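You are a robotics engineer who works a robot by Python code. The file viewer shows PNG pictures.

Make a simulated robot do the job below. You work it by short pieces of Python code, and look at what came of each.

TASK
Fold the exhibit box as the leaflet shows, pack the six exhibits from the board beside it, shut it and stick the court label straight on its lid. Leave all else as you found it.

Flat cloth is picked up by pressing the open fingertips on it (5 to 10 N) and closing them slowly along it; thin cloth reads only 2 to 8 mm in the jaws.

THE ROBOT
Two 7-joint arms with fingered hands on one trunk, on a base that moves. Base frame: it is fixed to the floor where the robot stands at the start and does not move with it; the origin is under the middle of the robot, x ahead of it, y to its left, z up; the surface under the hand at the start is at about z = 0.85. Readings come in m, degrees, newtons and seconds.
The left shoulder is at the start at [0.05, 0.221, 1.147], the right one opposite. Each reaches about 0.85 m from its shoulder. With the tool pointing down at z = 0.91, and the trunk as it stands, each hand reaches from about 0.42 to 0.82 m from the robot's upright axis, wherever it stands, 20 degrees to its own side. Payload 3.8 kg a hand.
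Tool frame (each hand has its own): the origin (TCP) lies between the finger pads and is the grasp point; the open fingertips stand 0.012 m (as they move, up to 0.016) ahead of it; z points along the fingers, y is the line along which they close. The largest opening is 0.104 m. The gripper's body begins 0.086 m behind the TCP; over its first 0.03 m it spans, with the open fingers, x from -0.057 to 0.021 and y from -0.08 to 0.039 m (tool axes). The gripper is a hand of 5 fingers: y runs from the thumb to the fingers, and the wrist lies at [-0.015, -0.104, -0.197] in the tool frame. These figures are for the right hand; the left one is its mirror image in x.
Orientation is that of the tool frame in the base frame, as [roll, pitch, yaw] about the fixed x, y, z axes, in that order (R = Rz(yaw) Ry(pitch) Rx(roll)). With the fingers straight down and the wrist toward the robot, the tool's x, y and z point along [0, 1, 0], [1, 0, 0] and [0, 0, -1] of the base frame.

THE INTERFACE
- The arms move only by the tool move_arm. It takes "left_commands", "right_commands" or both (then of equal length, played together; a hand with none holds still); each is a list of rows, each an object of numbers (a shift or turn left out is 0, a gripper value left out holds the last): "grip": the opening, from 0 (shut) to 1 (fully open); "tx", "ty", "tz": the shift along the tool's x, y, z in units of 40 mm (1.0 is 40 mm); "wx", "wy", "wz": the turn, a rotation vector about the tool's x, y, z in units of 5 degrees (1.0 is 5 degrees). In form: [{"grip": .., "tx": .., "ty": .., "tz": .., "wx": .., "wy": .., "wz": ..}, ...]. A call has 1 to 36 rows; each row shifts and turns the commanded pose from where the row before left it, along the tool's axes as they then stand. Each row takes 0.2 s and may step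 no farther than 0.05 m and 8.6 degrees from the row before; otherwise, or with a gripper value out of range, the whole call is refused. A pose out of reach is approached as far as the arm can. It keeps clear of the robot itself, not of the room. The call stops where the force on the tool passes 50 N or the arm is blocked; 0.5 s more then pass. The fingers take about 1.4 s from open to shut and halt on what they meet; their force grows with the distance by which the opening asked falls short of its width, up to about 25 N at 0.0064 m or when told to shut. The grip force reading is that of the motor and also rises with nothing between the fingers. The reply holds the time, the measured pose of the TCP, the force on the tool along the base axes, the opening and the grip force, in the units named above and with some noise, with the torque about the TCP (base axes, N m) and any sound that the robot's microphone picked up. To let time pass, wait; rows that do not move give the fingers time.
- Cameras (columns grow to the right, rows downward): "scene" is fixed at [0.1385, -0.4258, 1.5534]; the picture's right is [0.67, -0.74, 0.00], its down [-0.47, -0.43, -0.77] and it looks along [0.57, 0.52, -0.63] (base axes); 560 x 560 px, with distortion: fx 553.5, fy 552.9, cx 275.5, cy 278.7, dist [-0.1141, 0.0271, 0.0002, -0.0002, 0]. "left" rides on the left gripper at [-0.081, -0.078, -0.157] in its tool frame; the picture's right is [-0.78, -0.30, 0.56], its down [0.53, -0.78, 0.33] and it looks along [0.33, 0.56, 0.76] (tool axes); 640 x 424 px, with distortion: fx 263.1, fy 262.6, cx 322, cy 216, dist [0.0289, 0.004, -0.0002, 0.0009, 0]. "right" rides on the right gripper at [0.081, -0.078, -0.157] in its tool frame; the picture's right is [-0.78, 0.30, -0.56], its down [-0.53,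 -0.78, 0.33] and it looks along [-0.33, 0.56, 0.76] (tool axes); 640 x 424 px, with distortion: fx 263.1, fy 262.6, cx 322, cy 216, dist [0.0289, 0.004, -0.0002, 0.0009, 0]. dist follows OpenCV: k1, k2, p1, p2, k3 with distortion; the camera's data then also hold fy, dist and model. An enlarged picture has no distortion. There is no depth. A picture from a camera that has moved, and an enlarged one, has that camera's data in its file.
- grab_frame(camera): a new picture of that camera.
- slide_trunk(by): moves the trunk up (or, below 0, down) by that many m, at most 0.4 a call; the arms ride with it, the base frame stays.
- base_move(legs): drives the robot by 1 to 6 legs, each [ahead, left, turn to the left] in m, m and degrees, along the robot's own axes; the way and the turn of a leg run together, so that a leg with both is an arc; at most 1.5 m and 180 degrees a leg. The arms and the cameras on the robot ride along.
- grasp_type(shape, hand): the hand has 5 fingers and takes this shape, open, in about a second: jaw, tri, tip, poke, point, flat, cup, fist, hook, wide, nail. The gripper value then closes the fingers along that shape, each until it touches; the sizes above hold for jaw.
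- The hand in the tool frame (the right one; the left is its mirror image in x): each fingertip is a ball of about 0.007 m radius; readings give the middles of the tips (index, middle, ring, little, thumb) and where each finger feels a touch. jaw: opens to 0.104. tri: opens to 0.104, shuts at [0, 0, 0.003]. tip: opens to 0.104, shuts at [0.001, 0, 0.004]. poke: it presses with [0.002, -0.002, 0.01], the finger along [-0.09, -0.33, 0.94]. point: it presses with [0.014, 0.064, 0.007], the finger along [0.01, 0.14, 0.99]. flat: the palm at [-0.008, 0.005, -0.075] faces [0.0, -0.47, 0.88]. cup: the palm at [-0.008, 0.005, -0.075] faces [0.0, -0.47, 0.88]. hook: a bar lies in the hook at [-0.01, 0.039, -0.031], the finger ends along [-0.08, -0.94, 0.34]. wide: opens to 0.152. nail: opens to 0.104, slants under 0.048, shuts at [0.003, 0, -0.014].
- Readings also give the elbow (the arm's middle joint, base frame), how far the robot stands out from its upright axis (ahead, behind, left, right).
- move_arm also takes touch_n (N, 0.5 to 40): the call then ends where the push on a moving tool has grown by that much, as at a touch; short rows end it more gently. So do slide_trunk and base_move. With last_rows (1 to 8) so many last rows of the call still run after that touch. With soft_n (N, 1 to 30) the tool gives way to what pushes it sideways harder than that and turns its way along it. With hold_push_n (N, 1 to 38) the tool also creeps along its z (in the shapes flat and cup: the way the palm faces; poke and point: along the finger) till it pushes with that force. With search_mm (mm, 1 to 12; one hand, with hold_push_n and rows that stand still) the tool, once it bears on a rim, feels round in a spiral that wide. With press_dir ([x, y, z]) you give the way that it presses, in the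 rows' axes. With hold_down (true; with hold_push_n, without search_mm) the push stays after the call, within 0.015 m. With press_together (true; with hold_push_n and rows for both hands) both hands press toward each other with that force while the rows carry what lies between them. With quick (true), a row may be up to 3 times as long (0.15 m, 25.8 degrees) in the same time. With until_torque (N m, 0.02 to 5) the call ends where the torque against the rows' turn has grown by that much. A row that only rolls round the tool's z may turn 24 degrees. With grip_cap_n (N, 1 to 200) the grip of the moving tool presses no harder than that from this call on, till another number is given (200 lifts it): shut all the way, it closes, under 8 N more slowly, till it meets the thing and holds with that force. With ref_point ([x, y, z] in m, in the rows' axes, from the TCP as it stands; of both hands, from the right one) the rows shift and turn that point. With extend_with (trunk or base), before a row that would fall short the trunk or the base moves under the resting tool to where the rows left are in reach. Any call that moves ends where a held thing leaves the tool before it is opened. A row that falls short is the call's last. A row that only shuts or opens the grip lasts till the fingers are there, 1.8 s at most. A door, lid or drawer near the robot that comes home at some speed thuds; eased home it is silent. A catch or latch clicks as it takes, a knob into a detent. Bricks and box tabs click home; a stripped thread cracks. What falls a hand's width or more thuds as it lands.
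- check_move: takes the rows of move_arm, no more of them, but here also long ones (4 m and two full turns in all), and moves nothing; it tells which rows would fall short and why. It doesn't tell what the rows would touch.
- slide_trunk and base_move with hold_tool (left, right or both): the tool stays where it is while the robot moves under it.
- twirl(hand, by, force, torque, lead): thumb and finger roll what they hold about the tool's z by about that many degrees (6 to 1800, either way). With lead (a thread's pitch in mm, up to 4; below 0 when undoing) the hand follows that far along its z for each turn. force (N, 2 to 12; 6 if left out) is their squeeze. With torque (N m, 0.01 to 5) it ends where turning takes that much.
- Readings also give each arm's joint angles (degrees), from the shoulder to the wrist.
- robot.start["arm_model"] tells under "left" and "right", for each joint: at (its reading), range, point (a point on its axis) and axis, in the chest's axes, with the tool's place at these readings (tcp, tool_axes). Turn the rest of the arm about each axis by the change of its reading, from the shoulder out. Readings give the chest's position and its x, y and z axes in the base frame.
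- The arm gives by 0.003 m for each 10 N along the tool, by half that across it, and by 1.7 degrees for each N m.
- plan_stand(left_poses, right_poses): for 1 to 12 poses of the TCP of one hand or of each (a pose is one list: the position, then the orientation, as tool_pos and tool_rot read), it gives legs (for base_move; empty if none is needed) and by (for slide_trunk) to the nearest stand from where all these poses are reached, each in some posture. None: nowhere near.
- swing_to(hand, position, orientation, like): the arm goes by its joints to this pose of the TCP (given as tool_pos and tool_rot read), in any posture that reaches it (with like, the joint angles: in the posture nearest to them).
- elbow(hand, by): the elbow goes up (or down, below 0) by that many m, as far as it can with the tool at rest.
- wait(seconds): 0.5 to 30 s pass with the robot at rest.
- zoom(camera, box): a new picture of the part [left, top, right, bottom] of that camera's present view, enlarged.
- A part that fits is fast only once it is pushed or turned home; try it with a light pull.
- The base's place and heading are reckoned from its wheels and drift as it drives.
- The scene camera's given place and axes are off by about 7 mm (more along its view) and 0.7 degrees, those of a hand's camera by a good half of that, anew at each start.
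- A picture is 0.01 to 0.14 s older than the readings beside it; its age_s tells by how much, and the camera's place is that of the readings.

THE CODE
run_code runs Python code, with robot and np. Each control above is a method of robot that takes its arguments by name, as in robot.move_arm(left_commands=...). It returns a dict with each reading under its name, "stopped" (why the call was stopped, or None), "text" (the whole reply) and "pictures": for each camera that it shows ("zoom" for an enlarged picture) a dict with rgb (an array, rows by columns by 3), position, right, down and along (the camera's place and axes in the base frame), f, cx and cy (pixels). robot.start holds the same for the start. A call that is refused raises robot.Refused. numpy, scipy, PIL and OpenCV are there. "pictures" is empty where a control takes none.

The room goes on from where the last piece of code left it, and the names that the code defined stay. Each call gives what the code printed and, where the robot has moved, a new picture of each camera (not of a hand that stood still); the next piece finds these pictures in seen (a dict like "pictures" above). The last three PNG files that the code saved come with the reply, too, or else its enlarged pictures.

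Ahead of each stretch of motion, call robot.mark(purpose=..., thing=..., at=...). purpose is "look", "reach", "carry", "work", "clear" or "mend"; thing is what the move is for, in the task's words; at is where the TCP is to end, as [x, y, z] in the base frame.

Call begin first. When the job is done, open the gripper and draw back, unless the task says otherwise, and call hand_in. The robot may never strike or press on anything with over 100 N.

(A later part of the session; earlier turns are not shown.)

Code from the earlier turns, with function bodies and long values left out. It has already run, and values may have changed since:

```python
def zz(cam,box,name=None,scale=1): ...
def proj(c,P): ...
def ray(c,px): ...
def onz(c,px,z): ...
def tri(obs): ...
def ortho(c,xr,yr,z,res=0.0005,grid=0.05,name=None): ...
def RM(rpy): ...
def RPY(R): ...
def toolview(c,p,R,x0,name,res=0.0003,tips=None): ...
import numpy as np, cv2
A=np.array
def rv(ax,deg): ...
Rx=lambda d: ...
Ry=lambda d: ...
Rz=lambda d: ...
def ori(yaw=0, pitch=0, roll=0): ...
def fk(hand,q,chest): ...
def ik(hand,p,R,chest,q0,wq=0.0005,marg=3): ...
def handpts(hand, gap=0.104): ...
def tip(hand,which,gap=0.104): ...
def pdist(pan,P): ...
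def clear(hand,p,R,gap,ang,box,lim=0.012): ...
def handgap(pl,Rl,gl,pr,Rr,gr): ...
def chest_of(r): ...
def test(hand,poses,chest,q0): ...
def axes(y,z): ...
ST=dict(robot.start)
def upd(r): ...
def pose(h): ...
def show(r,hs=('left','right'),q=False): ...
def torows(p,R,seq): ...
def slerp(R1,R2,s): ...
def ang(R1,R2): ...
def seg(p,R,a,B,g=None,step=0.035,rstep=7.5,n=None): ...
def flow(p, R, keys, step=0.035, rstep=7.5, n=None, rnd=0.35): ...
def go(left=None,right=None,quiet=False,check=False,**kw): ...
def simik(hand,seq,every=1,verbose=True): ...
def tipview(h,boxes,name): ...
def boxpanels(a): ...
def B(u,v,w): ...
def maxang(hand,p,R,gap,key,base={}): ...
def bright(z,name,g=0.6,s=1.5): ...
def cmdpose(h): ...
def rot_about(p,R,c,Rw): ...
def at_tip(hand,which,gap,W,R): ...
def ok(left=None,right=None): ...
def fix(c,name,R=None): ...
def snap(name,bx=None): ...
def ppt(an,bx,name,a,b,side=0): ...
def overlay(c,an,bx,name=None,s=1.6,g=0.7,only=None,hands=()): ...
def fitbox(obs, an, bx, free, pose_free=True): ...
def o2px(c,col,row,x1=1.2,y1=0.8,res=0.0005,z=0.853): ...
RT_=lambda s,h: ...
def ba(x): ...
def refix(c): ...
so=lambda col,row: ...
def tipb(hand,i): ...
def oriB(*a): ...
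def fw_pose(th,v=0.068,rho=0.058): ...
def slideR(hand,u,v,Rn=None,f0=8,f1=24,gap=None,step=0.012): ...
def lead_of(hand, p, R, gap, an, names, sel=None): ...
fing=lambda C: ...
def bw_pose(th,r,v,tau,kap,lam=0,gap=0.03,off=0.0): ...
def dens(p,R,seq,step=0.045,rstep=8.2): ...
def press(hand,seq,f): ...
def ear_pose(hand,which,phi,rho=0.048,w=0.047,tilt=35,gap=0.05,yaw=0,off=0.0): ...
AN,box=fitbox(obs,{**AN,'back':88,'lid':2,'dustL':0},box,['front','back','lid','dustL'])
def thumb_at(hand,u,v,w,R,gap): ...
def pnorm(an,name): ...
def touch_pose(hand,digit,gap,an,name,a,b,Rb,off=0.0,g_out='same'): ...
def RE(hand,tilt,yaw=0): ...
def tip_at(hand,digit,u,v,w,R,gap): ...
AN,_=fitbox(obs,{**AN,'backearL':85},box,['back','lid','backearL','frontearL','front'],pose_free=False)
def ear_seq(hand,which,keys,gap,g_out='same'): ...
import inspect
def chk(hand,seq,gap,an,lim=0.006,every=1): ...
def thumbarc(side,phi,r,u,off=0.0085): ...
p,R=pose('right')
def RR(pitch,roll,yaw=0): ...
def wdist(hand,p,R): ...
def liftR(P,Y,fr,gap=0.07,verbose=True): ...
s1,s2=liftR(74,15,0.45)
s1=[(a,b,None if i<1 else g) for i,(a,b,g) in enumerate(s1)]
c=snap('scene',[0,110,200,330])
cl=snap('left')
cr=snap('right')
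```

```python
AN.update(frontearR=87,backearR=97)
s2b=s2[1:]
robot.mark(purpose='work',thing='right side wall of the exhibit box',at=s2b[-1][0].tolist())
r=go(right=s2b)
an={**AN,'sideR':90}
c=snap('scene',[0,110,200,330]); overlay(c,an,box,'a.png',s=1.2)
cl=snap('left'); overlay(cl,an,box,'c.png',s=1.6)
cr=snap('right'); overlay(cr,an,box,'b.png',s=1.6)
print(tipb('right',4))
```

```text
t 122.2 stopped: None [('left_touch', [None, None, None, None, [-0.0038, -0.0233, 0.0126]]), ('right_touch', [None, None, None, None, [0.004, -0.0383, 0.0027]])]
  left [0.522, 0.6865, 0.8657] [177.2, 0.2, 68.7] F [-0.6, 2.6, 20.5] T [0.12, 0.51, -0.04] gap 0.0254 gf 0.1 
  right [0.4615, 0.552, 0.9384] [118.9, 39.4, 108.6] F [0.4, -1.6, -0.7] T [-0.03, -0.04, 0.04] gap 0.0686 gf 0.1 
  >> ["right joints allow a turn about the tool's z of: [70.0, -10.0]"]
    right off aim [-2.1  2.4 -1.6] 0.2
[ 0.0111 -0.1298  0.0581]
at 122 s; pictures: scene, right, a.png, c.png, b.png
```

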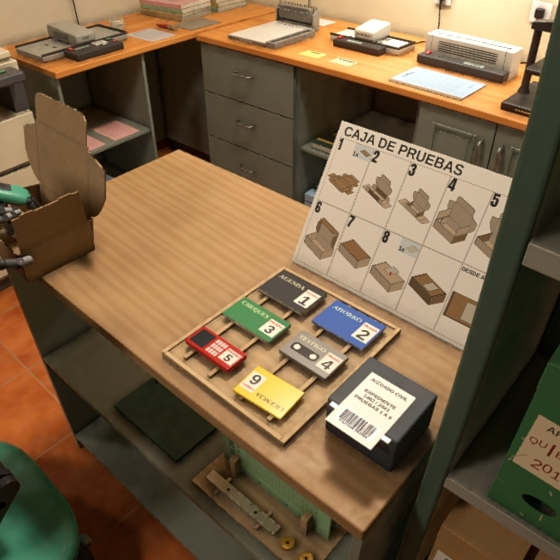

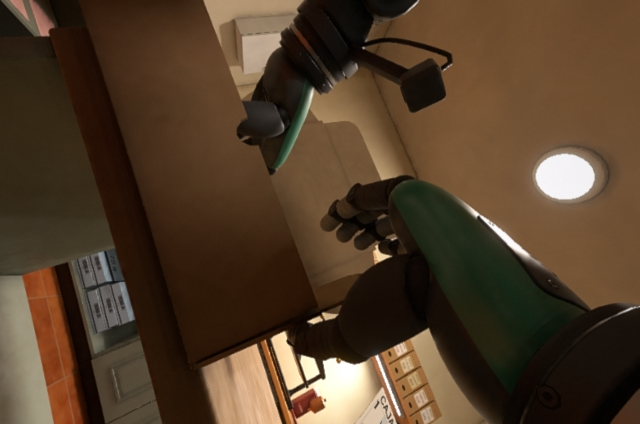

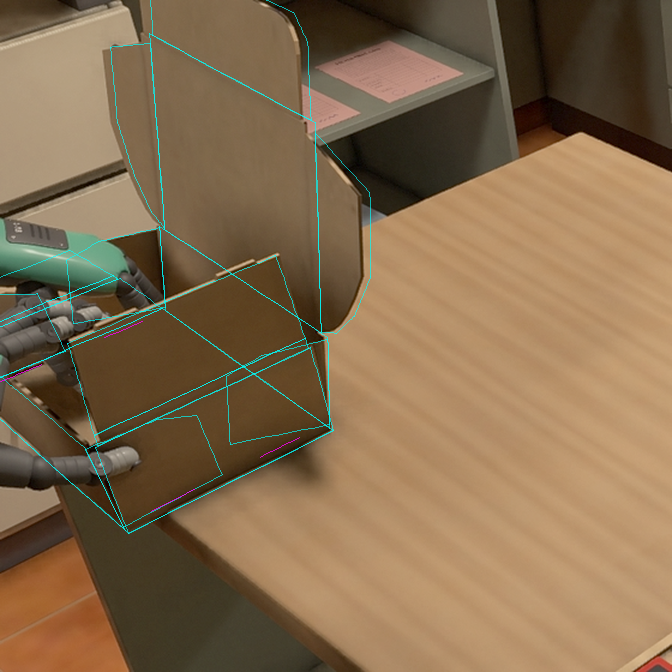

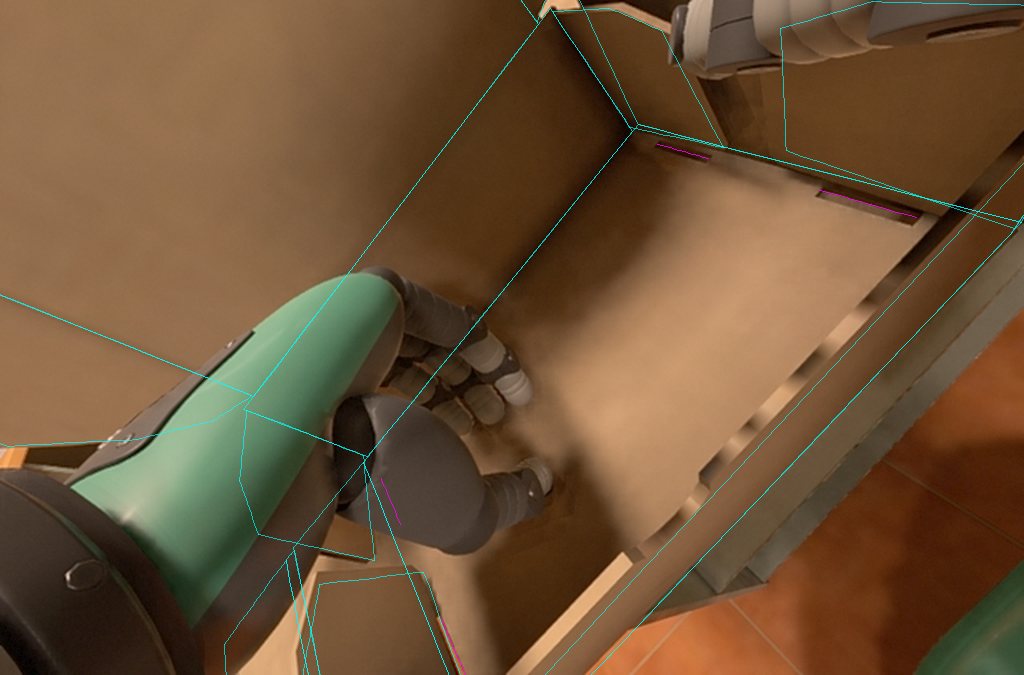

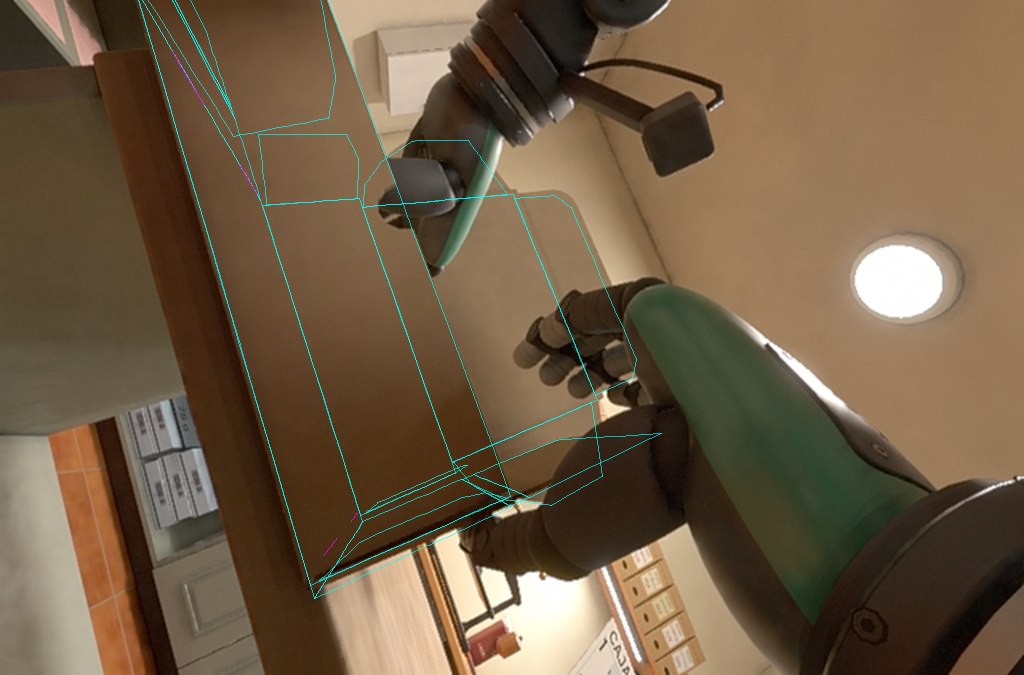

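```python
AN['sideR']=58
def RS(hand,pitch,yaw=90,roll=0):
    s=1 if hand=='left' else -1
    return box[1]@ori(-s*yaw,pitch,s*roll)
print(np.round(RS('left',45),2))
for g in (0.104,0.07,0.012):
    C=handpts('left',g);m=(abs(C[:,0]+0.006)<0.0035)&(C[:,1]>0)|((abs(C[:,0])<0.002)&(C[:,1]<0));print(g,(C[m][::2]*1000).round().astype(int).tolist())
pr,Rr_=pose('right');pl,Rl=pose('left')
Rn=lambda ph:RR(74,-ph*0.45,15)
rel=[tip_at('right','thumb',*thumbarc('R',76,0.06,0.010),Rn(84),0.07)[:2]+(None,),
     tip_at('right','thumb',*thumbarc('R',60,0.062,0.004),Rn(76),0.07)[:2]+(None,),
     tip_at('right','thumb',*thumbarc('R',55,0.066,-0.016),Rn(70),0.07)[:2]+(None,)]
Rh=oriB(20,3)
kr=[tip_at('right','thumb',-0.022,-0.135,0.085,RR(68,-25,15),0.06),
    tip_at('right','thumb',-0.002,-0.075,0.108,RR(48,-12,15),0.045),
    tip_at('right','thumb',0.055,-0.05,0.095,RR(22,-3,18),0.03),
    (B(0.088,-0.037,0.06),Rh,0.025),(B(0.088,-0.037,0.022),Rh,0.025)]
kl=[(B(0.08,0.04,0.075),oriB(-24,5),0.025),
    (B(0.075,0.10,0.125),RS('left',14,36),0.04),
    (B(0.065,0.25,0.09),RS('left',34,50),0.06),
    tip_at('left','index',0.066,0.302,0.02,RS('left',50,56),0.07),
    tip_at('left','index',0.068,0.292,-0.035,RS('left',54,56),0.07),
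    tip_at('left','index',0.075,0.258,-0.040,RS('left',54,56),0.07)]
n=20
sr=flow(rel[-1][0],rel[-1][1],kr,n=n);sl=flow(pl,Rl,kl,n=n)
for i in range(n):
    print(i,np.round(box[1].T@(sr[i][0]-box[0]),3),clear('right',*sr[i],AN,box,0.008),'|',np.round(box[1].T@(sl[i][0]-box[0]),3),clear('left',*sl[i],AN,box,0.008),round(float(handgap(*sl[i],*sr[i])),3))
print(ok(left=[(pl,Rl,None)]*3+sl,right=rel+sr))
simik('left',sl,3);simik('right',rel+sr,3)
```

```text
[[ 1.   -0.01 -0.01]
 [-0.02 -0.71 -0.71]
 [ 0.    0.71 -0.71]]
0.104 [[-8, 27, -75, 11], [-8, 32, -66, 11], [-8, 38, -58, 10], [-7, 43, -49, 10], [-7, 48, -41, 10], [-7, 51, -36, 10], [-7, 54, -26, 9], [-6, 56, -16, 8], [-6, 57, -9, 8], [-6, 59, 4, 7], [0, -29, -85, 17], [0, -30, -75, 18], [0, -31, -70, 19], [0, -36, -59, 16], [0, -42, -48, 12], [0, -44, -43, 12], [0, -48, -34, 10], [0, -51, -25, 10], [0, -53, -20, 9], [0, -56, -9, 8], [0, -59, 2, 7], [-7, 13, -88, 16], [-6, 4, -94, 16], [-1, -38, -119, 19], [2, -46, -124, 19]]
0.07 [[-8, 27, -75, 11], [-8, 31, -65, 11], [-8, 36, -56, 10], [-7, 40, -46, 10], [-7, 44, -36, 10], [-7, 44, -31, 9], [-6, 43, -21, 9], [-6, 43, -16, 8], [-6, 42, -3, 8], [0, -28, -90, 16], [0, -29, -80, 18], [0, -29, -70, 19], [0, -31, -64, 17], [0, -34, -54, 14], [0, -36, -48, 12], [0, -38, -37, 11], [0, -40, -26, 10], [0, -41, -20, 9], [0, -41, -9, 8], [0, -42, 2, 7], [-7, 13, -88, 16], [-6, 4, -94, 16], [-1, -38, -119, 19], [2, -46, -124, 19]]
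0.012 [[-8, 27, -75, 11], [-8, 29, -64, 11], [-7, 30, -53, 10], [-7, 32, -42, 10], [-7, 32, -36, 10], [-7, 26, -26, 9], [-6, 20, -16, 8], [-6, 18, -11, 8], [-6, 15, -1, 7], [0, -28, -90, 16], [0, -27, -80, 18], [0, -26, -70, 19], [0, -26, -64, 17], [0, -26, -54, 14], [0, -26, -48, 12], [0, -23, -37, 11], [0, -21, -26, 10], [0, -19, -20, 9], [0, -16, -9, 8], [0, -13, 2, 7], [-7, 13, -88, 16], [-6, 4, -94, 16], [-1, -38, -119, 19], [2, -46, -124, 19]]
0 [-0.008 -0.133  0.098] {} | [0.079 0.037 0.041] {} 0.085
1 [-0.009 -0.121  0.111] {} | [0.08  0.041 0.066] {} 0.087
2 [-0.006 -0.11   0.118] {} | [0.079 0.054 0.086] {} 0.103
3 [-0.001 -0.099  0.121] {} | [0.077 0.073 0.103] {} 0.126
4 [ 0.004 -0.089  0.123] {} | [0.076 0.093 0.116] {} 0.146
5 [ 0.009 -0.079  0.126] {} | [0.074 0.116 0.12 ] {} 0.153
6 [ 0.015 -0.071  0.127] {} | [0.072 0.141 0.115] {} 0.165
7 [ 0.023 -0.064  0.126] {} | [0.071 0.166 0.11 ] {} 0.183
8 [ 0.031 -0.06   0.123] {} | [0.069 0.191 0.104] {} 0.2
9 [ 0.041 -0.056  0.119] {} | [0.067 0.216 0.098] {} 0.218
10 [ 0.05  -0.052  0.115] {} | [0.065 0.238 0.088] {} 0.236
11 [ 0.06  -0.049  0.111] {} | [0.064 0.259 0.075] {} 0.25
12 [ 0.068 -0.046  0.106] {} | [0.062 0.276 0.057] {} 0.265
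13 [ 0.074 -0.043  0.099] {} | [0.059 0.292 0.037] {} 0.282
14 [ 0.079 -0.041  0.09 ] {} | [0.057 0.308 0.017] {} 0.298
15 [ 0.082 -0.04   0.08 ] {} | [ 0.055  0.323 -0.003] {} 0.314
16 [ 0.085 -0.038  0.07 ] {} | [ 0.055  0.327 -0.026] {} 0.319
17 [ 0.087 -0.037  0.058] {} | [ 0.057  0.322 -0.051] {} 0.317
18 [ 0.088 -0.037  0.041] {} | [ 0.059  0.309 -0.068] {} 0.304
19 [ 0.088 -0.037  0.022] {} | [ 0.065  0.284 -0.072] {} 0.276
right hand would fall short: row 4, 5, 6, 7, 9 (row 4: joint 4 at its end (1 is at the shoulder); short by 0.018 m and 3.0 degrees; another posture of the arm reaches the last pose; with extend_with the robot looks for a place from which the rows are in reach)
left fingertips at the last pose, as now bent (base frame): [[0.515, 0.923, 0.789], [0.53, 0.932, 0.789], [0.541, 0.943, 0.792], [0.549, 0.959, 0.8], [0.508, 0.946, 0.758]]
right fingertips at the last pose, as now bent (base frame): [[0.568, 0.634, 0.871], [0.574, 0.618, 0.871], [0.579, 0.603, 0.876], [0.585, 0.588, 0.889], [0.491, 0.601, 0.868]]
False
0 [ 37.  54. -40. 133.  39. -75.  37.] err 0.000 0.0 [0.24 1.01 1.  ]
3 [ 37.  70. -30. 137.  59. -60.  27.] err 0.000 0.0 [0.21 1.06 1.06]
6 [ 47. 100. -48. 133.  99. -22. -11.] err 0.000 0.0 [0.13 1.08 1.18]
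9 [ 91. 104. -99. 120. 151. -31. -77.] err 0.000 0.0 [0.09 1.08 1.15]
12 [ 132.  108. -141.  101.  161.  -51.  -99.] err 0.000 0.0 [0.08 1.07 1.09]
15 [ 133.  113. -144.   95.  161.  -58. -107.] err 0.033 10.4 [0.06 1.07 1.07]
18 [ 126.  113. -144.   99.  161.  -50. -112.] err 0.066 20.3 [0.06 1.07 1.08]
19 [ 125.  111. -144.  103.  161.  -46. -111.] err 0.068 21.4 [0.06 1.07 1.09]
0 [  3.  47. -56. 141. -75. -45.  52.] err 0.002 0.5 [0.12 0.15 0.93]
3 [ 10.  52. -69. 141. -85. -57.  68.] err 0.012 3.6 [0.14 0.14 0.95]
6 [ 14.  35. -71. 141. -71. -65.  53.] err 0.019 5.1 [0.16 0.2  0.9 ]
9 [ 17.  21. -65. 141. -51. -74.  38.] err 0.014 3.0 [0.18 0.27 0.87]
12 [ 18.  12. -55. 140. -31. -80.  28.] err 0.000 0.0 [0.19 0.31 0.86]
15 [ 26.   7. -49. 133. -15. -90.  28.] err 0.000 0.0 [0.24 0.33 0.88]
18 [ 37.   9. -48. 124.   2. -96.  35.] err 0.000 0.0 [0.29 0.32 0.9 ]
21 [ 47.  16. -55. 117.  16. -93.  44.] err 0.000 0.0 [0.32 0.29 0.94]
22 [ 52.  21. -63. 116.  20. -88.  51.] err 0.000 0.0 [0.33 0.27 0.96]
at 122 s; pictures: scene
```

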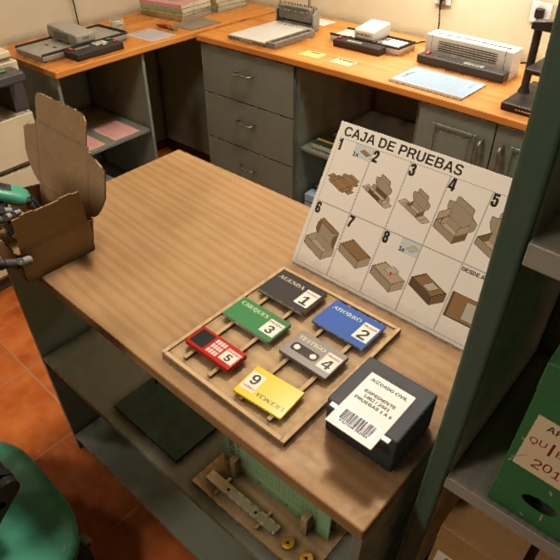

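```python
def rollpts(side,phi,th,r,off=0.008):
    # fingertip centre on the outer face of the inner wall; th = total fold of the two spine creases
    s=1 if side=='L' else -1
    an={'side'+side:phi,'spine'+side:th/2,'inner'+side:th/2};o,ex,ey,_=boxpanels(an)['inner'+side]
    return o+r*ey-(off+0.0005)*pnorm(an,'inner'+side),an
def roll_pose(hand,phi,th,r,pitch,gap,yaw=90,u=0.062,off=0.008):
    side='L' if hand=='left' else 'R';c,an=rollpts(side,phi,th,r,off);c[0]=u
    return tip_at(hand,'index',*c,RS(hand,pitch,yaw),gap),an
import itertools
ch=(A(ST['chest position']),A(ST['chest axes']))
import dis
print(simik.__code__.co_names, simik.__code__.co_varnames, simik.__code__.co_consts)
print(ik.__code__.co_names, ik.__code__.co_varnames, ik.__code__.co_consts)
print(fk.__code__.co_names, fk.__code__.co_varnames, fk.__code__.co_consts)
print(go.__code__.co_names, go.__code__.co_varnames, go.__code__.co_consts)
```

```text
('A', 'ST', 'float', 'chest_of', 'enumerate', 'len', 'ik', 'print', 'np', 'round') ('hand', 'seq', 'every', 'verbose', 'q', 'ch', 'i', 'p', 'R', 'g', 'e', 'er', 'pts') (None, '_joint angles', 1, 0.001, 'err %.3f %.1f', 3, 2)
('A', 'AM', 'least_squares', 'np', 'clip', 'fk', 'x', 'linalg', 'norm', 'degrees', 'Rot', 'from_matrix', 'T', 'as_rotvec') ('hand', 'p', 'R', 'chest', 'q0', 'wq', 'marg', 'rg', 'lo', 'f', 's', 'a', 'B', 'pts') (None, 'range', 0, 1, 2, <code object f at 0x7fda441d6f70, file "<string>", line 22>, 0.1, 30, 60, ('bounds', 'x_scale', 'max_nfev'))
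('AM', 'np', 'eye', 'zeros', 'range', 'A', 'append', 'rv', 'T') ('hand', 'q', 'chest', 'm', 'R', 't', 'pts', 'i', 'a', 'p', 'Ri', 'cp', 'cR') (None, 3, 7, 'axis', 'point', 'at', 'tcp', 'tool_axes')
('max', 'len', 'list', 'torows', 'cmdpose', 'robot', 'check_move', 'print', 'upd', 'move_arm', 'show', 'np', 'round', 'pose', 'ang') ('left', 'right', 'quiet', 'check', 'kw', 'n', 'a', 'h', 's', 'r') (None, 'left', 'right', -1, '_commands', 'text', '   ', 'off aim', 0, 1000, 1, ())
at 122 s; pictures: none, as the robot has not moved
```

```python
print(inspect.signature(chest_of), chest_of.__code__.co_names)
CH=chest_of(ST)
def roll_keys(hand,yaw0=56):
    K=[(15,0,0.052,54,0.07,yaw0),(30,2,0.052,52,0.07,yaw0+6),(45,4,0.052,50,0.07,yaw0+13),(60,6,0.052,48,0.07,yaw0+20),(75,8,0.052,46,0.07,yaw0+26),(90,12,0.052,45,0.07,88),
       (90,30,0.05,45,0.07,90),(90,50,0.047,45,0.07,90),(90,70,0.043,44,0.068,90),(90,90,0.04,41,0.062,90),(90,110,0.037,34,0.052,90),(90,130,0.036,25,0.042,90),(90,150,0.036,15,0.031,90),(90,168,0.036,6,0.02,90),(90,180,0.036,0,0.011,90)]
    out=[]
    for phi,th,r,pi,g,y in K:
        s,an=roll_pose(hand,phi,th,r,pi,g,y,u=0.066);out.append((s,an))
    return out
RK=roll_keys('left')
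qa=A([100,100,-110,110,150,-40,-90.]);qb=A([60,80,-60,110,-20,50,70.])
hold=(B(0.088,-0.037,0.016),Rh,0.025)
for s,an in RK:
    th=box[1].T@(s[0]+s[1]@tip('left','thumb',s[2])-box[0])
    a=ik('left',s[0],s[1],CH,qa);b=ik('left',s[0],s[1],CH,qb);qa=a[0];qb=b[0]
    print(an['sideL'],an['spineL']*2,'thumb',np.round(th,3),clear('left',*s,{**AN,**an},box,0.004),round(float(handgap(*s,*hold)),3))
    print('     ',np.round(qa),round(a[1],3),'|',np.round(qb),round(b[1],3),np.round(b[3][3],2))
```

```text
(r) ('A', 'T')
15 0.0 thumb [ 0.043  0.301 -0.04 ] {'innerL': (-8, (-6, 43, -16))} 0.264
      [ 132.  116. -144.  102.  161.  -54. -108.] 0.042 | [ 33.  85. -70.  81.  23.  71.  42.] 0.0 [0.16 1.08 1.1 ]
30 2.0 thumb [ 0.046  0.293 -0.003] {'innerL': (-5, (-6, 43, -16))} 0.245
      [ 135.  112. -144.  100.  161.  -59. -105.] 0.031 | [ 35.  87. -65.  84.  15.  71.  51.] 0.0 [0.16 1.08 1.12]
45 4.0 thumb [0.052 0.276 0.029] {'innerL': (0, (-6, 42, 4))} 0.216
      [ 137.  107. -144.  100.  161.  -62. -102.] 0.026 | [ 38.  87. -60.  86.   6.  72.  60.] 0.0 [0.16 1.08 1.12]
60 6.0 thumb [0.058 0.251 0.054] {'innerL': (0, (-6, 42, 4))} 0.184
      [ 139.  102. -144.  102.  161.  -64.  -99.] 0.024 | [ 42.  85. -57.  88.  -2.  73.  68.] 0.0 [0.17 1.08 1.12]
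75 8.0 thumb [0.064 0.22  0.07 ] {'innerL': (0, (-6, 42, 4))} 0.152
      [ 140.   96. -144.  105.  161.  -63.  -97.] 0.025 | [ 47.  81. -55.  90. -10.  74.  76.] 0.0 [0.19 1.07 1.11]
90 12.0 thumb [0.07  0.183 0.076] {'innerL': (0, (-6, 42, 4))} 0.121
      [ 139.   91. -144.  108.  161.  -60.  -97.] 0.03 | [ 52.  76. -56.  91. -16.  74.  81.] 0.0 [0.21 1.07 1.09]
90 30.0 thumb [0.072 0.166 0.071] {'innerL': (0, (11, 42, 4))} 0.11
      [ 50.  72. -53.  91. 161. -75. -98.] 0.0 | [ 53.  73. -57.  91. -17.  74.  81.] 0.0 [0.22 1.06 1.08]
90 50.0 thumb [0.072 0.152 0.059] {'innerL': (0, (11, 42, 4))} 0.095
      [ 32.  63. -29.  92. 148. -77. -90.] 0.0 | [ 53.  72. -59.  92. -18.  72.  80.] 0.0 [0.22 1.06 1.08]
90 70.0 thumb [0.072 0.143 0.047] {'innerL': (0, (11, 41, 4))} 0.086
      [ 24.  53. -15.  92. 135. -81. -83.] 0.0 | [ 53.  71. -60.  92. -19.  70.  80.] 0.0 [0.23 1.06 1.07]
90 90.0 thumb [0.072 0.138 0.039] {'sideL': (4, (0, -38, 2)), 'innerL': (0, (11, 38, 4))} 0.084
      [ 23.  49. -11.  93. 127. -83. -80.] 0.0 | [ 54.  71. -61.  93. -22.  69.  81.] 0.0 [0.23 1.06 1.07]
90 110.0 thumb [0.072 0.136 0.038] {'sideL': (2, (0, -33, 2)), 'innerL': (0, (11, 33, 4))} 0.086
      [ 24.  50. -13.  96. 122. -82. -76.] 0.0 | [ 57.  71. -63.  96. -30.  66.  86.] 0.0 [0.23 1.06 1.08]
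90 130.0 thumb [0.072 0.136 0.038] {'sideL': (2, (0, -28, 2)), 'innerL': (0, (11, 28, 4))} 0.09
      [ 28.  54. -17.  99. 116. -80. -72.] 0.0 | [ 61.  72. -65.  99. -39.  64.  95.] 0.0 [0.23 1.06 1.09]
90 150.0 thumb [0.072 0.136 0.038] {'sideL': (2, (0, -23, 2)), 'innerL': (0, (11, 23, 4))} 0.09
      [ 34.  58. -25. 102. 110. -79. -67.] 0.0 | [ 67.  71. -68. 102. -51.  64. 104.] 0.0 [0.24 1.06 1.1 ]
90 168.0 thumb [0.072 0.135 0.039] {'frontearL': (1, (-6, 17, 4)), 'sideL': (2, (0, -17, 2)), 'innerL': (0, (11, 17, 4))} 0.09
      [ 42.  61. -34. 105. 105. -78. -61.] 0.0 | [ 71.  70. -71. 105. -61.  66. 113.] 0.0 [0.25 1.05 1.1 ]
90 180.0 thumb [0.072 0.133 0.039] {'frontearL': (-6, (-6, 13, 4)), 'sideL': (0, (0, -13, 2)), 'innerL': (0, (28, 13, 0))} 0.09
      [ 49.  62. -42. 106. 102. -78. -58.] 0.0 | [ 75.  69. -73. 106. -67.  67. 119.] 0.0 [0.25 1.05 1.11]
at 122 s; pictures: none, as the robot has not moved
```

```python
def jpath(hand,qa,qb,n,ga,gb):
    out=[]
    for t in np.linspace(0,1,n+1)[1:]:
        f=fk(hand,qa+(qb-qa)*t,CH);out.append((f[0],f[1],ga+(gb-ga)*t))
    return out
q0=A(ST['left_joint angles']);f0=fk('left',q0,CH);print('fk err',f0[0]-pl)
up=(B(0.078,0.065,0.125),oriB(-22,6),0.03)
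qa=ik('left',up[0],up[1],CH,q0)[0]
pre=tip_at('left','index',0.062,0.305,0.035,RS('left',50,55),0.07)
qb=ik('left',pre[0],pre[1],CH,A([33,85,-70,81,23,71,42.]))[0];print(np.round(qa),np.round(qb))
jp=jpath('left',qa,qb,5,0.03,0.07)
for s in jp:print(np.round(box[1].T@(s[0]-box[0]),3),np.round(RPY(s[1])),clear('left',*s,AN,box,0.01))
rel=[tip_at('right','thumb',*thumbarc('R',77,0.061,0.009),RR(74,-39,9),0.07)[:2]+(None,),
     tip_at('right','thumb',*thumbarc('R',62,0.064,0.003),RR(75,-37,2),0.07)[:2]+(None,),
     tip_at('right','thumb',*thumbarc('R',60,0.07,-0.014),RR(75,-35,-4),0.07)[:2]+(None,)]
kr=[tip_at('right','thumb',-0.019,-0.128,0.088,RR(70,-28,-6),0.06),
    tip_at('right','thumb',0.012,-0.068,0.108,RR(52,-16,0),0.045),
    tip_at('right','thumb',0.06,-0.046,0.092,RR(24,-5,11),0.03),
    (B(0.088,-0.037,0.06),Rh,0.025),(B(0.088,-0.037,0.022),Rh,0.025)]
kl=[(B(0.079,0.04,0.07),oriB(-21,4),0.025),up]+jp+[tip_at('left','index',0.066,0.297,-0.03,RS('left',54,56),0.07),
    tip_at('left','index',0.068,0.258,-0.036,RS('left',54,56),0.07)]
n=20
sr=flow(rel[-1][0],rel[-1][1],kr,n=n);sl=flow(pl,Rl,kl,n=n)
for i in range(n):
    print(i,np.round(box[1].T@(sr[i][0]-box[0]),3),round(float(wdist('right',*sr[i][:2])),3),clear('right',*sr[i],AN,box,0.008),'|',np.round(box[1].T@(sl[i][0]-box[0]),3),clear('left',*sl[i],AN,box,0.008),round(float(handgap(*sl[i],*sr[i])),3))
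print(ok(left=[(pl,Rl,None)]*3+sl,right=rel+sr))
simik('left',sl,2);simik('right',rel+sr,3)
```

```text
fk err [-0.0009  0.0018 -0.0002]
[ 45.  61. -32. 137.  54. -78.  36.] [ 32.  87. -67.  76.  20.  74.  47.]
[0.162 0.084 0.098] [160.   7.  69.] {'lid': (-10, (29, 36, -45)), 'dustL': (-9, (45, 35, -59))}
[0.211 0.137 0.069] [147.   8.  66.] {'dustL': (-16, (17, 18, -85))}
[0.21  0.203 0.04 ] [136.   5.  60.] {}
[0.154 0.269 0.016] [131.   1.  49.] {'innerL': (9, (0, -38, -9))}
[0.05  0.333 0.005] [130.  -0.  34.] {}
0 [-0.007 -0.128  0.106] 0.313 {} | [0.079 0.038 0.049] {} 0.075
1 [-0.007 -0.113  0.118] 0.313 {} | [0.079 0.045 0.082] {} 0.082
2 [-0.    -0.101  0.122] 0.313 {} | [0.079 0.059 0.112] {} 0.099
3 [ 0.007 -0.091  0.125] 0.313 {} | [0.097 0.069 0.119] {} 0.1
4 [ 0.015 -0.081  0.127] 0.315 {} | [0.128 0.076 0.109] {} 0.092
5 [ 0.022 -0.071  0.129] 0.318 {} | [0.158 0.086 0.098] {'lid': (-10, (29, 38, -40)), 'dustL': (-9, (44, 36, -49))} 0.091
6 [ 0.03  -0.064  0.129] 0.321 {} | [0.181 0.105 0.086] {'backearL': (-2, (0, -31, -3)), 'lid': (-10, (-7, 35, -51)), 'dustL': (-11, (30, 29, -70))} 0.103
7 [ 0.037 -0.058  0.126] 0.323 {} | [0.202 0.128 0.074] {'backearL': (8, (0, -30, 2)), 'dustL': (-11, (17, 18, -85))} 0.127
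8 [ 0.045 -0.055  0.122] 0.326 {} | [0.211 0.156 0.061] {'dustL': (-11, (-8, 27, -75))} 0.161
9 [ 0.052 -0.052  0.118] 0.33 {} | [0.21  0.187 0.047] {} 0.183
10 [ 0.06  -0.049  0.114] 0.335 {} | [0.199 0.215 0.036] {} 0.213
11 [ 0.068 -0.046  0.109] 0.343 {} | [0.179 0.24  0.027] {'innerL': (-6, (0, -38, -9))} 0.245
12 [ 0.074 -0.043  0.104] 0.351 {} | [0.157 0.263 0.018] {'innerL': (3, (0, -38, -9))} 0.279
13 [ 0.079 -0.041  0.097] 0.36 {} | [0.13  0.283 0.013] {} 0.286
14 [ 0.082 -0.04   0.089] 0.37 {} | [0.102 0.301 0.01 ] {} 0.295
15 [ 0.084 -0.039  0.08 ] 0.38 {} | [0.073 0.318 0.007] {} 0.308
16 [ 0.086 -0.038  0.071] 0.391 {} | [ 0.053  0.33  -0.004] {} 0.32
17 [ 0.087 -0.037  0.062] 0.404 {} | [ 0.053  0.327 -0.034] {} 0.32
18 [ 0.088 -0.037  0.044] 0.411 {} | [ 0.056  0.317 -0.062] {} 0.311
19 [ 0.088 -0.037  0.022] 0.415 {} | [ 0.058  0.284 -0.068] {'innerL': (5, (-7, 44, -36))} 0.276
right hand would fall short: row 6, 7, 8, 9, 10, 11, 12, 13, 14, 15, 16, 17, 18, 19, 20, 21 (row 6: the arm would meet the robot's body; short by 0.009 m and 3.0 degrees; another posture of the arm reaches the last pose; with extend_with the robot looks for a place from which the rows are in reach)
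left fingertips at the last pose, as now bent (base frame): [[0.508, 0.923, 0.793], [0.522, 0.932, 0.793], [0.534, 0.943, 0.797], [0.542, 0.959, 0.804], [0.5, 0.946, 0.762]]
right fingertips at the last pose, as now bent (base frame): [[0.569, 0.634, 0.871], [0.574, 0.618, 0.871], [0.579, 0.603, 0.876], [0.585, 0.588, 0.889], [0.491, 0.601, 0.868]]
False
0 [ 39.  54. -40. 134.  40. -76.  39.] err 0.000 0.0 [0.25 1.01 1.  ]
2 [ 49.  63. -39. 136.  53. -75.  40.] err 0.000 0.0 [0.25 1.04 1.05]
4 [ 45.  67. -38. 130.  50. -58.  39.] err 0.000 0.0 [0.23 1.05 1.06]
6 [ 37.  68. -37. 121.  45. -36.  37.] err 0.000 0.0 [0.21 1.05 1.05]
8 [ 34.  73. -42. 110.  47.  -9.  31.] err 0.000 0.0 [0.2  1.06 1.06]
10 [ 36.  78. -53.  99.  31.  19.  45.] err 0.000 0.0 [0.18 1.07 1.08]
12 [ 31.  82. -55.  89.  26.  41.  46.] err 0.000 0.0 [0.17 1.08 1.1 ]
14 [ 27.  86. -57.  83.  23.  59.  47.] err 0.000 0.0 [0.16 1.08 1.11]
16 [ 23.  85. -57.  74.  19.  74.  47.] err 0.000 0.0 [0.16 1.08 1.1 ]
18 [ 24.  72. -56.  61.  14.  80.  46.] err 0.000 0.0 [0.18 1.06 1.04]
19 [ 21.  72. -55.  68.  14.  75.  43.] err 0.000 0.0 [0.17 1.06 1.04]
0 [ -4.  39. -53. 139. -83. -43.  48.] err 0.000 0.0 [0.09 0.18 0.91]
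3 [  -4.   33.  -62.  135. -102.  -60.   56.] err 0.000 0.0 [0.08 0.21 0.89]
6 [ -2.  18. -63. 135. -90. -62.  44.] err 0.000 0.0 [0.09 0.28 0.86]
9 [  3.   6. -62. 134. -72. -68.  34.] err 0.000 0.0 [0.11 0.34 0.85]
12 [ 11.   1. -57. 133. -52. -78.  27.] err 0.000 0.0 [0.16 0.37 0.86]
15 [ 21.  -0. -50. 129. -31. -89.  26.] err 0.000 0.0 [0.21 0.37 0.87]
18 [ 31.   3. -46. 123.  -9. -96.  29.] err 0.000 0.0 [0.26 0.35 0.89]
21 [ 42.  11. -50. 117.  11. -95.  38.] err 0.000 0.0 [0.3  0.31 0.92]
22 [ 46.  17. -57. 116.  15. -90.  45.] err 0.000 0.0 [0.31 0.28 0.93]
at 122 s; pictures: scene
```

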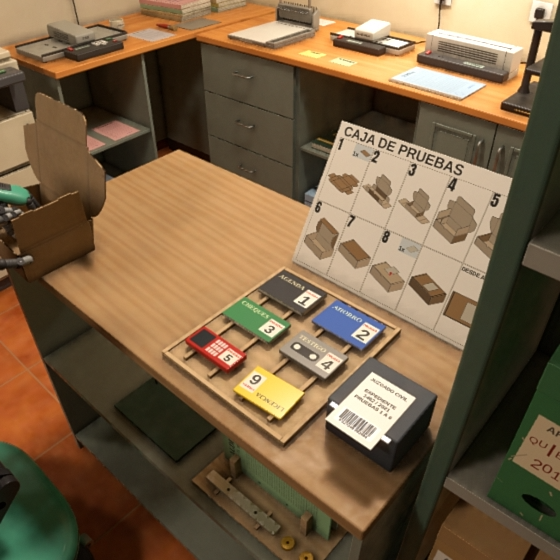

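```python
def chkmv(left=None,right=None):
    n=max(len(left or []),len(right or []));a={}
    for h,s in(('left',left),('right',right)):
        if s:a[h+'_commands']=torows(*cmdpose(h),list(s)+[s[-1]]*(n-len(s)))
    return robot.check_move(**a)['text'].split('\n')[0]
def Rswap(y1,y2,ro1,p2,u2,v2):
    rel=[tip_at('right','thumb',*thumbarc('R',77,0.061,0.009),RR(74,-39,15+(y1-15)*0.3),0.07)[:2]+(None,),
     tip_at('right','thumb',*thumbarc('R',62,0.064,0.003),RR(75,-37,15+(y1-15)*0.65),0.07)[:2]+(None,),
     tip_at('right','thumb',*thumbarc('R',60,0.07,-0.013),RR(76,-35,y1),0.07)[:2]+(None,)]
    kr=[tip_at('right','thumb',-0.016,-0.128,0.088,RR(74,ro1,y1),0.06),
    tip_at('right','thumb',u2,v2,0.105,RR(p2,ro1*0.5,y2),0.045),
    tip_at('right','thumb',0.066,-0.05,0.095,RR(28,-3,(y2+20)/2),0.03),
    (B(0.088,-0.037,0.06),Rh,0.025),(B(0.088,-0.037,0.022),Rh,0.025)]
    return rel,flow(rel[-1][0],rel[-1][1],kr,n=20)
for prm in [(5,10,-25,60,0.035,-0.085),(8,15,-20,62,0.04,-0.085),(2,12,-20,62,0.04,-0.09),(5,20,-15,62,0.045,-0.08),(0,5,-10,62,0.04,-0.09)]:
    rel,sr=Rswap(*prm);print(prm,round(min(wdist('right',*s[:2]) for s in rel+sr),3),[ (i,c) for i,c in ((i,clear('right',*s,AN,box,0.004)) for i,s in enumerate(sr)) if c],chkmv(right=rel+sr)[:170])
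```

```text
(5, 10, -25, 60, 0.035, -0.085) 0.289 [] every row is in reach
(8, 15, -20, 62, 0.04, -0.085) 0.284 [] every row is in reach
(2, 12, -20, 62, 0.04, -0.09) 0.292 [] every row is in reach
(5, 20, -15, 62, 0.045, -0.08) 0.29 [] every row is in reach
(0, 5, -10, 62, 0.04, -0.09) 0.294 [] every row is in reach
at 122 s; pictures: scene
```

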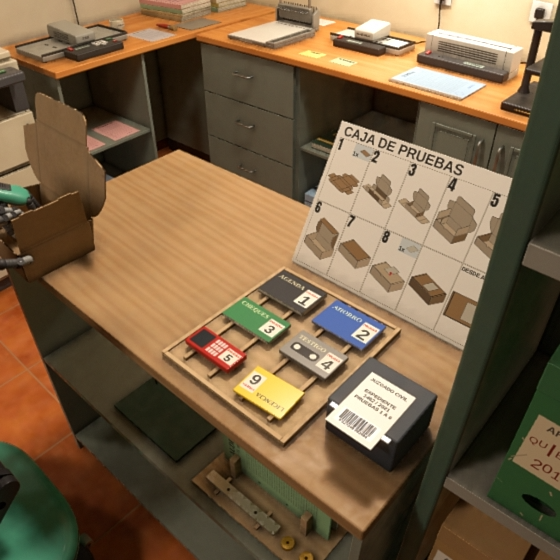

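```python
from scipy.optimize import least_squares
def wrist_path(hand,P,qa,qb,ts,ch):
    out=[]
    for p_,t in zip(P,ts):
        q=qa+(qb-qa)*t
        def f(x):
            return np.r_[(fk(hand,np.r_[x,q[4:]],ch)[0]-p_)*1000,(x-q[:4])*0.05]
        x=least_squares(f,q[:4]).x;qq=np.r_[x,q[4:]];ff=fk(hand,qq,ch);out.append((ff[0],ff[1],qq))
    return out
P=[B(0.085,0.115,0.135),B(0.088,0.17,0.13),B(0.085,0.225,0.11),B(0.072,0.285,0.07)]
wp=wrist_path('left',P,qa,qb,[0.2,0.4,0.6,0.8],CH)
for w in wp:print(np.round(RPY(w[1])),np.round(w[2]))
rel,sr=Rswap(2,12,-20,62,0.04,-0.09)
kl=[(B(0.079,0.04,0.07),oriB(-21,4),0.025),up]+[(w[0],w[1],g) for w,g in zip(wp,(0.04,0.05,0.06,0.07))]+[pre,tip_at('left','index',0.066,0.297,-0.034,RS('left',54,56),0.07),
    tip_at('left','index',0.068,0.260,-0.039,RS('left',54,56),0.07)]
n=20;sl=flow(pl,Rl,kl,n=n)
for i in range(n):
    print(i,np.round(box[1].T@(sl[i][0]-box[0]),3),np.round(RPY(sl[i][1])),clear('left',*sl[i],AN,box,0.008),round(float(handgap(*sl[i],*sr[i])),3))
print(chkmv(left=[(pl,Rl,None)]*3+sl,right=rel+sr))
print(chkmv(left=sl+[s for s,an in RK]))
simik('left',sl,2)
```

```text
[162. -10.  63.] [ 43.  88. -37. 143.  47. -48.  39.]
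[155. -13.  59.] [ 44. 106. -48. 140.  40. -17.  41.]
[148. -10.  52.] [ 41. 112. -57. 128.  34.  13.  43.]
[140.  -4.  44.] [ 35. 106. -63. 106.  27.  44.  45.]
0 [0.079 0.037 0.044] [177.   0.  68.] {} 0.082
1 [0.079 0.042 0.072] [176.   0.  68.] {} 0.091
2 [0.078 0.053 0.099] [175.   0.  67.] {} 0.105
3 [0.079 0.066 0.121] [173.  -1.  67.] {} 0.12
4 [0.081 0.083 0.129] [169.  -4.  65.] {} 0.123
5 [0.083 0.101 0.132] [165.  -7.  64.] {} 0.13
6 [0.085 0.123 0.134] [161. -11.  62.] {} 0.135
7 [0.087 0.15  0.132] [157. -12.  60.] {} 0.14
8 [0.087 0.178 0.127] [154. -13.  58.] {} 0.158
9 [0.086 0.205 0.117] [151. -11.  55.] {} 0.187
10 [0.083 0.231 0.105] [148.  -9.  52.] {} 0.22
11 [0.079 0.255 0.09 ] [144.  -7.  48.] {} 0.251
12 [0.073 0.278 0.074] [141.  -5.  45.] {} 0.27
13 [0.067 0.297 0.054] [138.  -3.  42.] {} 0.287
14 [0.059 0.313 0.032] [134.  -2.  38.] {} 0.304
15 [0.053 0.327 0.008] [131.  -0.  35.] {} 0.319
16 [ 0.052  0.33  -0.018] [129.   0.  34.] {} 0.323
17 [ 0.054  0.326 -0.046] [127.   0.  33.] {} 0.321
18 [ 0.056  0.314 -0.067] [126.   0.  33.] {} 0.31
19 [ 0.058  0.286 -0.071] [126.   0.  33.] {} 0.279
every row is in reach
every row is in reach
0 [ 38.  53. -40. 133.  39. -76.  39.] err 0.000 0.0 [0.25 1.01 1.  ]
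2 [ 48.  61. -41. 136.  50. -75.  40.] err 0.000 0.0 [0.25 1.03 1.04]
4 [ 49.  73. -39. 139.  54. -66.  38.] err 0.000 0.0 [0.22 1.06 1.09]
6 [ 83.  90. -77. 141.  51. -43.  35.] err 0.005 1.2 [0.16 1.08 1.15]
8 [ 74. 104. -76. 138.  56. -18.  19.] err 0.000 0.0 [0.1  1.08 1.17]
10 [ 41. 112. -59. 126.  32.  17.  43.] err 0.000 0.0 [0.1  1.07 1.23]
12 [ 36. 107. -63. 109.  27.  41.  45.] err 0.000 0.0 [0.11 1.08 1.21]
14 [ 32.  96. -65.  90.  23.  62.  45.] err 0.000 0.0 [0.14 1.08 1.16]
16 [ 29.  83. -64.  71.  19.  76.  46.] err 0.000 0.0 [0.17 1.08 1.09]
18 [ 27.  72. -61.  60.  16.  80.  45.] err 0.000 0.0 [0.18 1.06 1.04]
19 [ 24.  72. -59.  66.  16.  75.  43.] err 0.000 0.0 [0.18 1.06 1.04]
at 122 s; pictures: scene
```

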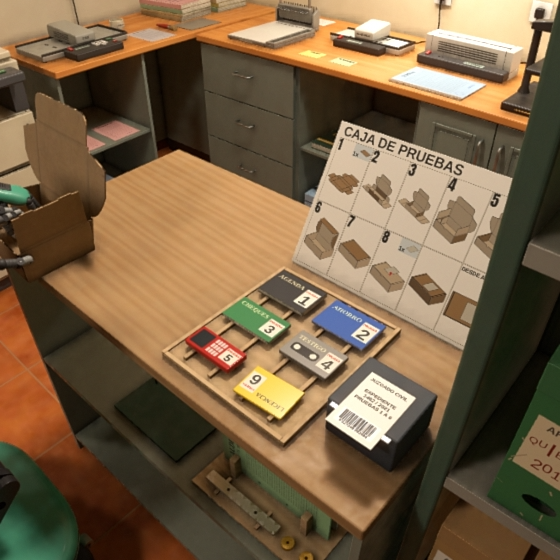

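```python
pc,Rc=cmdpose('left')
L=[(pc,Rc,None)]*2+[(pl+A([0,0,0.004]),Rl,None)]+sl;Rr2=rel+sr
robot.mark(purpose='reach',thing='left side wall of the exhibit box (right hand to hold the floor)',at=sl[-1][0].tolist())
r=go(left=L,right=Rr2)
print(ST['left_joint angles'],ST['right_joint angles'])
c=snap('scene',[0,110,200,330]); overlay(c,AN,box,'a.png',s=1.2)
cl=snap('left'); overlay(cl,AN,box,'c.png',s=1.6)
cr=snap('right'); overlay(cr,AN,box,'b.png',s=1.6)
```

```text
t 128.1 stopped: None []
  left [0.5048, 0.9404, 0.7757] [126.0, -0.2, 32.9] F [0.7, 0.7, -0.3] T [-0.04, 0.01, -0.02] gap 0.0701 gf 0.0 
  right [0.5284, 0.6151, 0.8743] [177.0, 0.3, 109.4] F [-0.1, -0.5, -0.8] T [-0.01, 0.0, 0.0] gap 0.0262 gf 0.0 
  >> ["left joints allow a turn about the tool's z of: [80.0, -100.0]", "right joints allow a turn about the tool's z of: [50.0, -220.0]"]
    left off aim [-1.   1.6 -3.2] 0.2
    right off aim [-2.   0.1  2.3] 0.5
[1.7, 35.3, 19.5, 66.0, 128.6, -86.9, -104.8] [40.5, 13.3, -52.2, 116.6, 10.7, -92.2, 39.4]
at 128 s; pictures: scene, right, left, a.png, c.png, b.png
```

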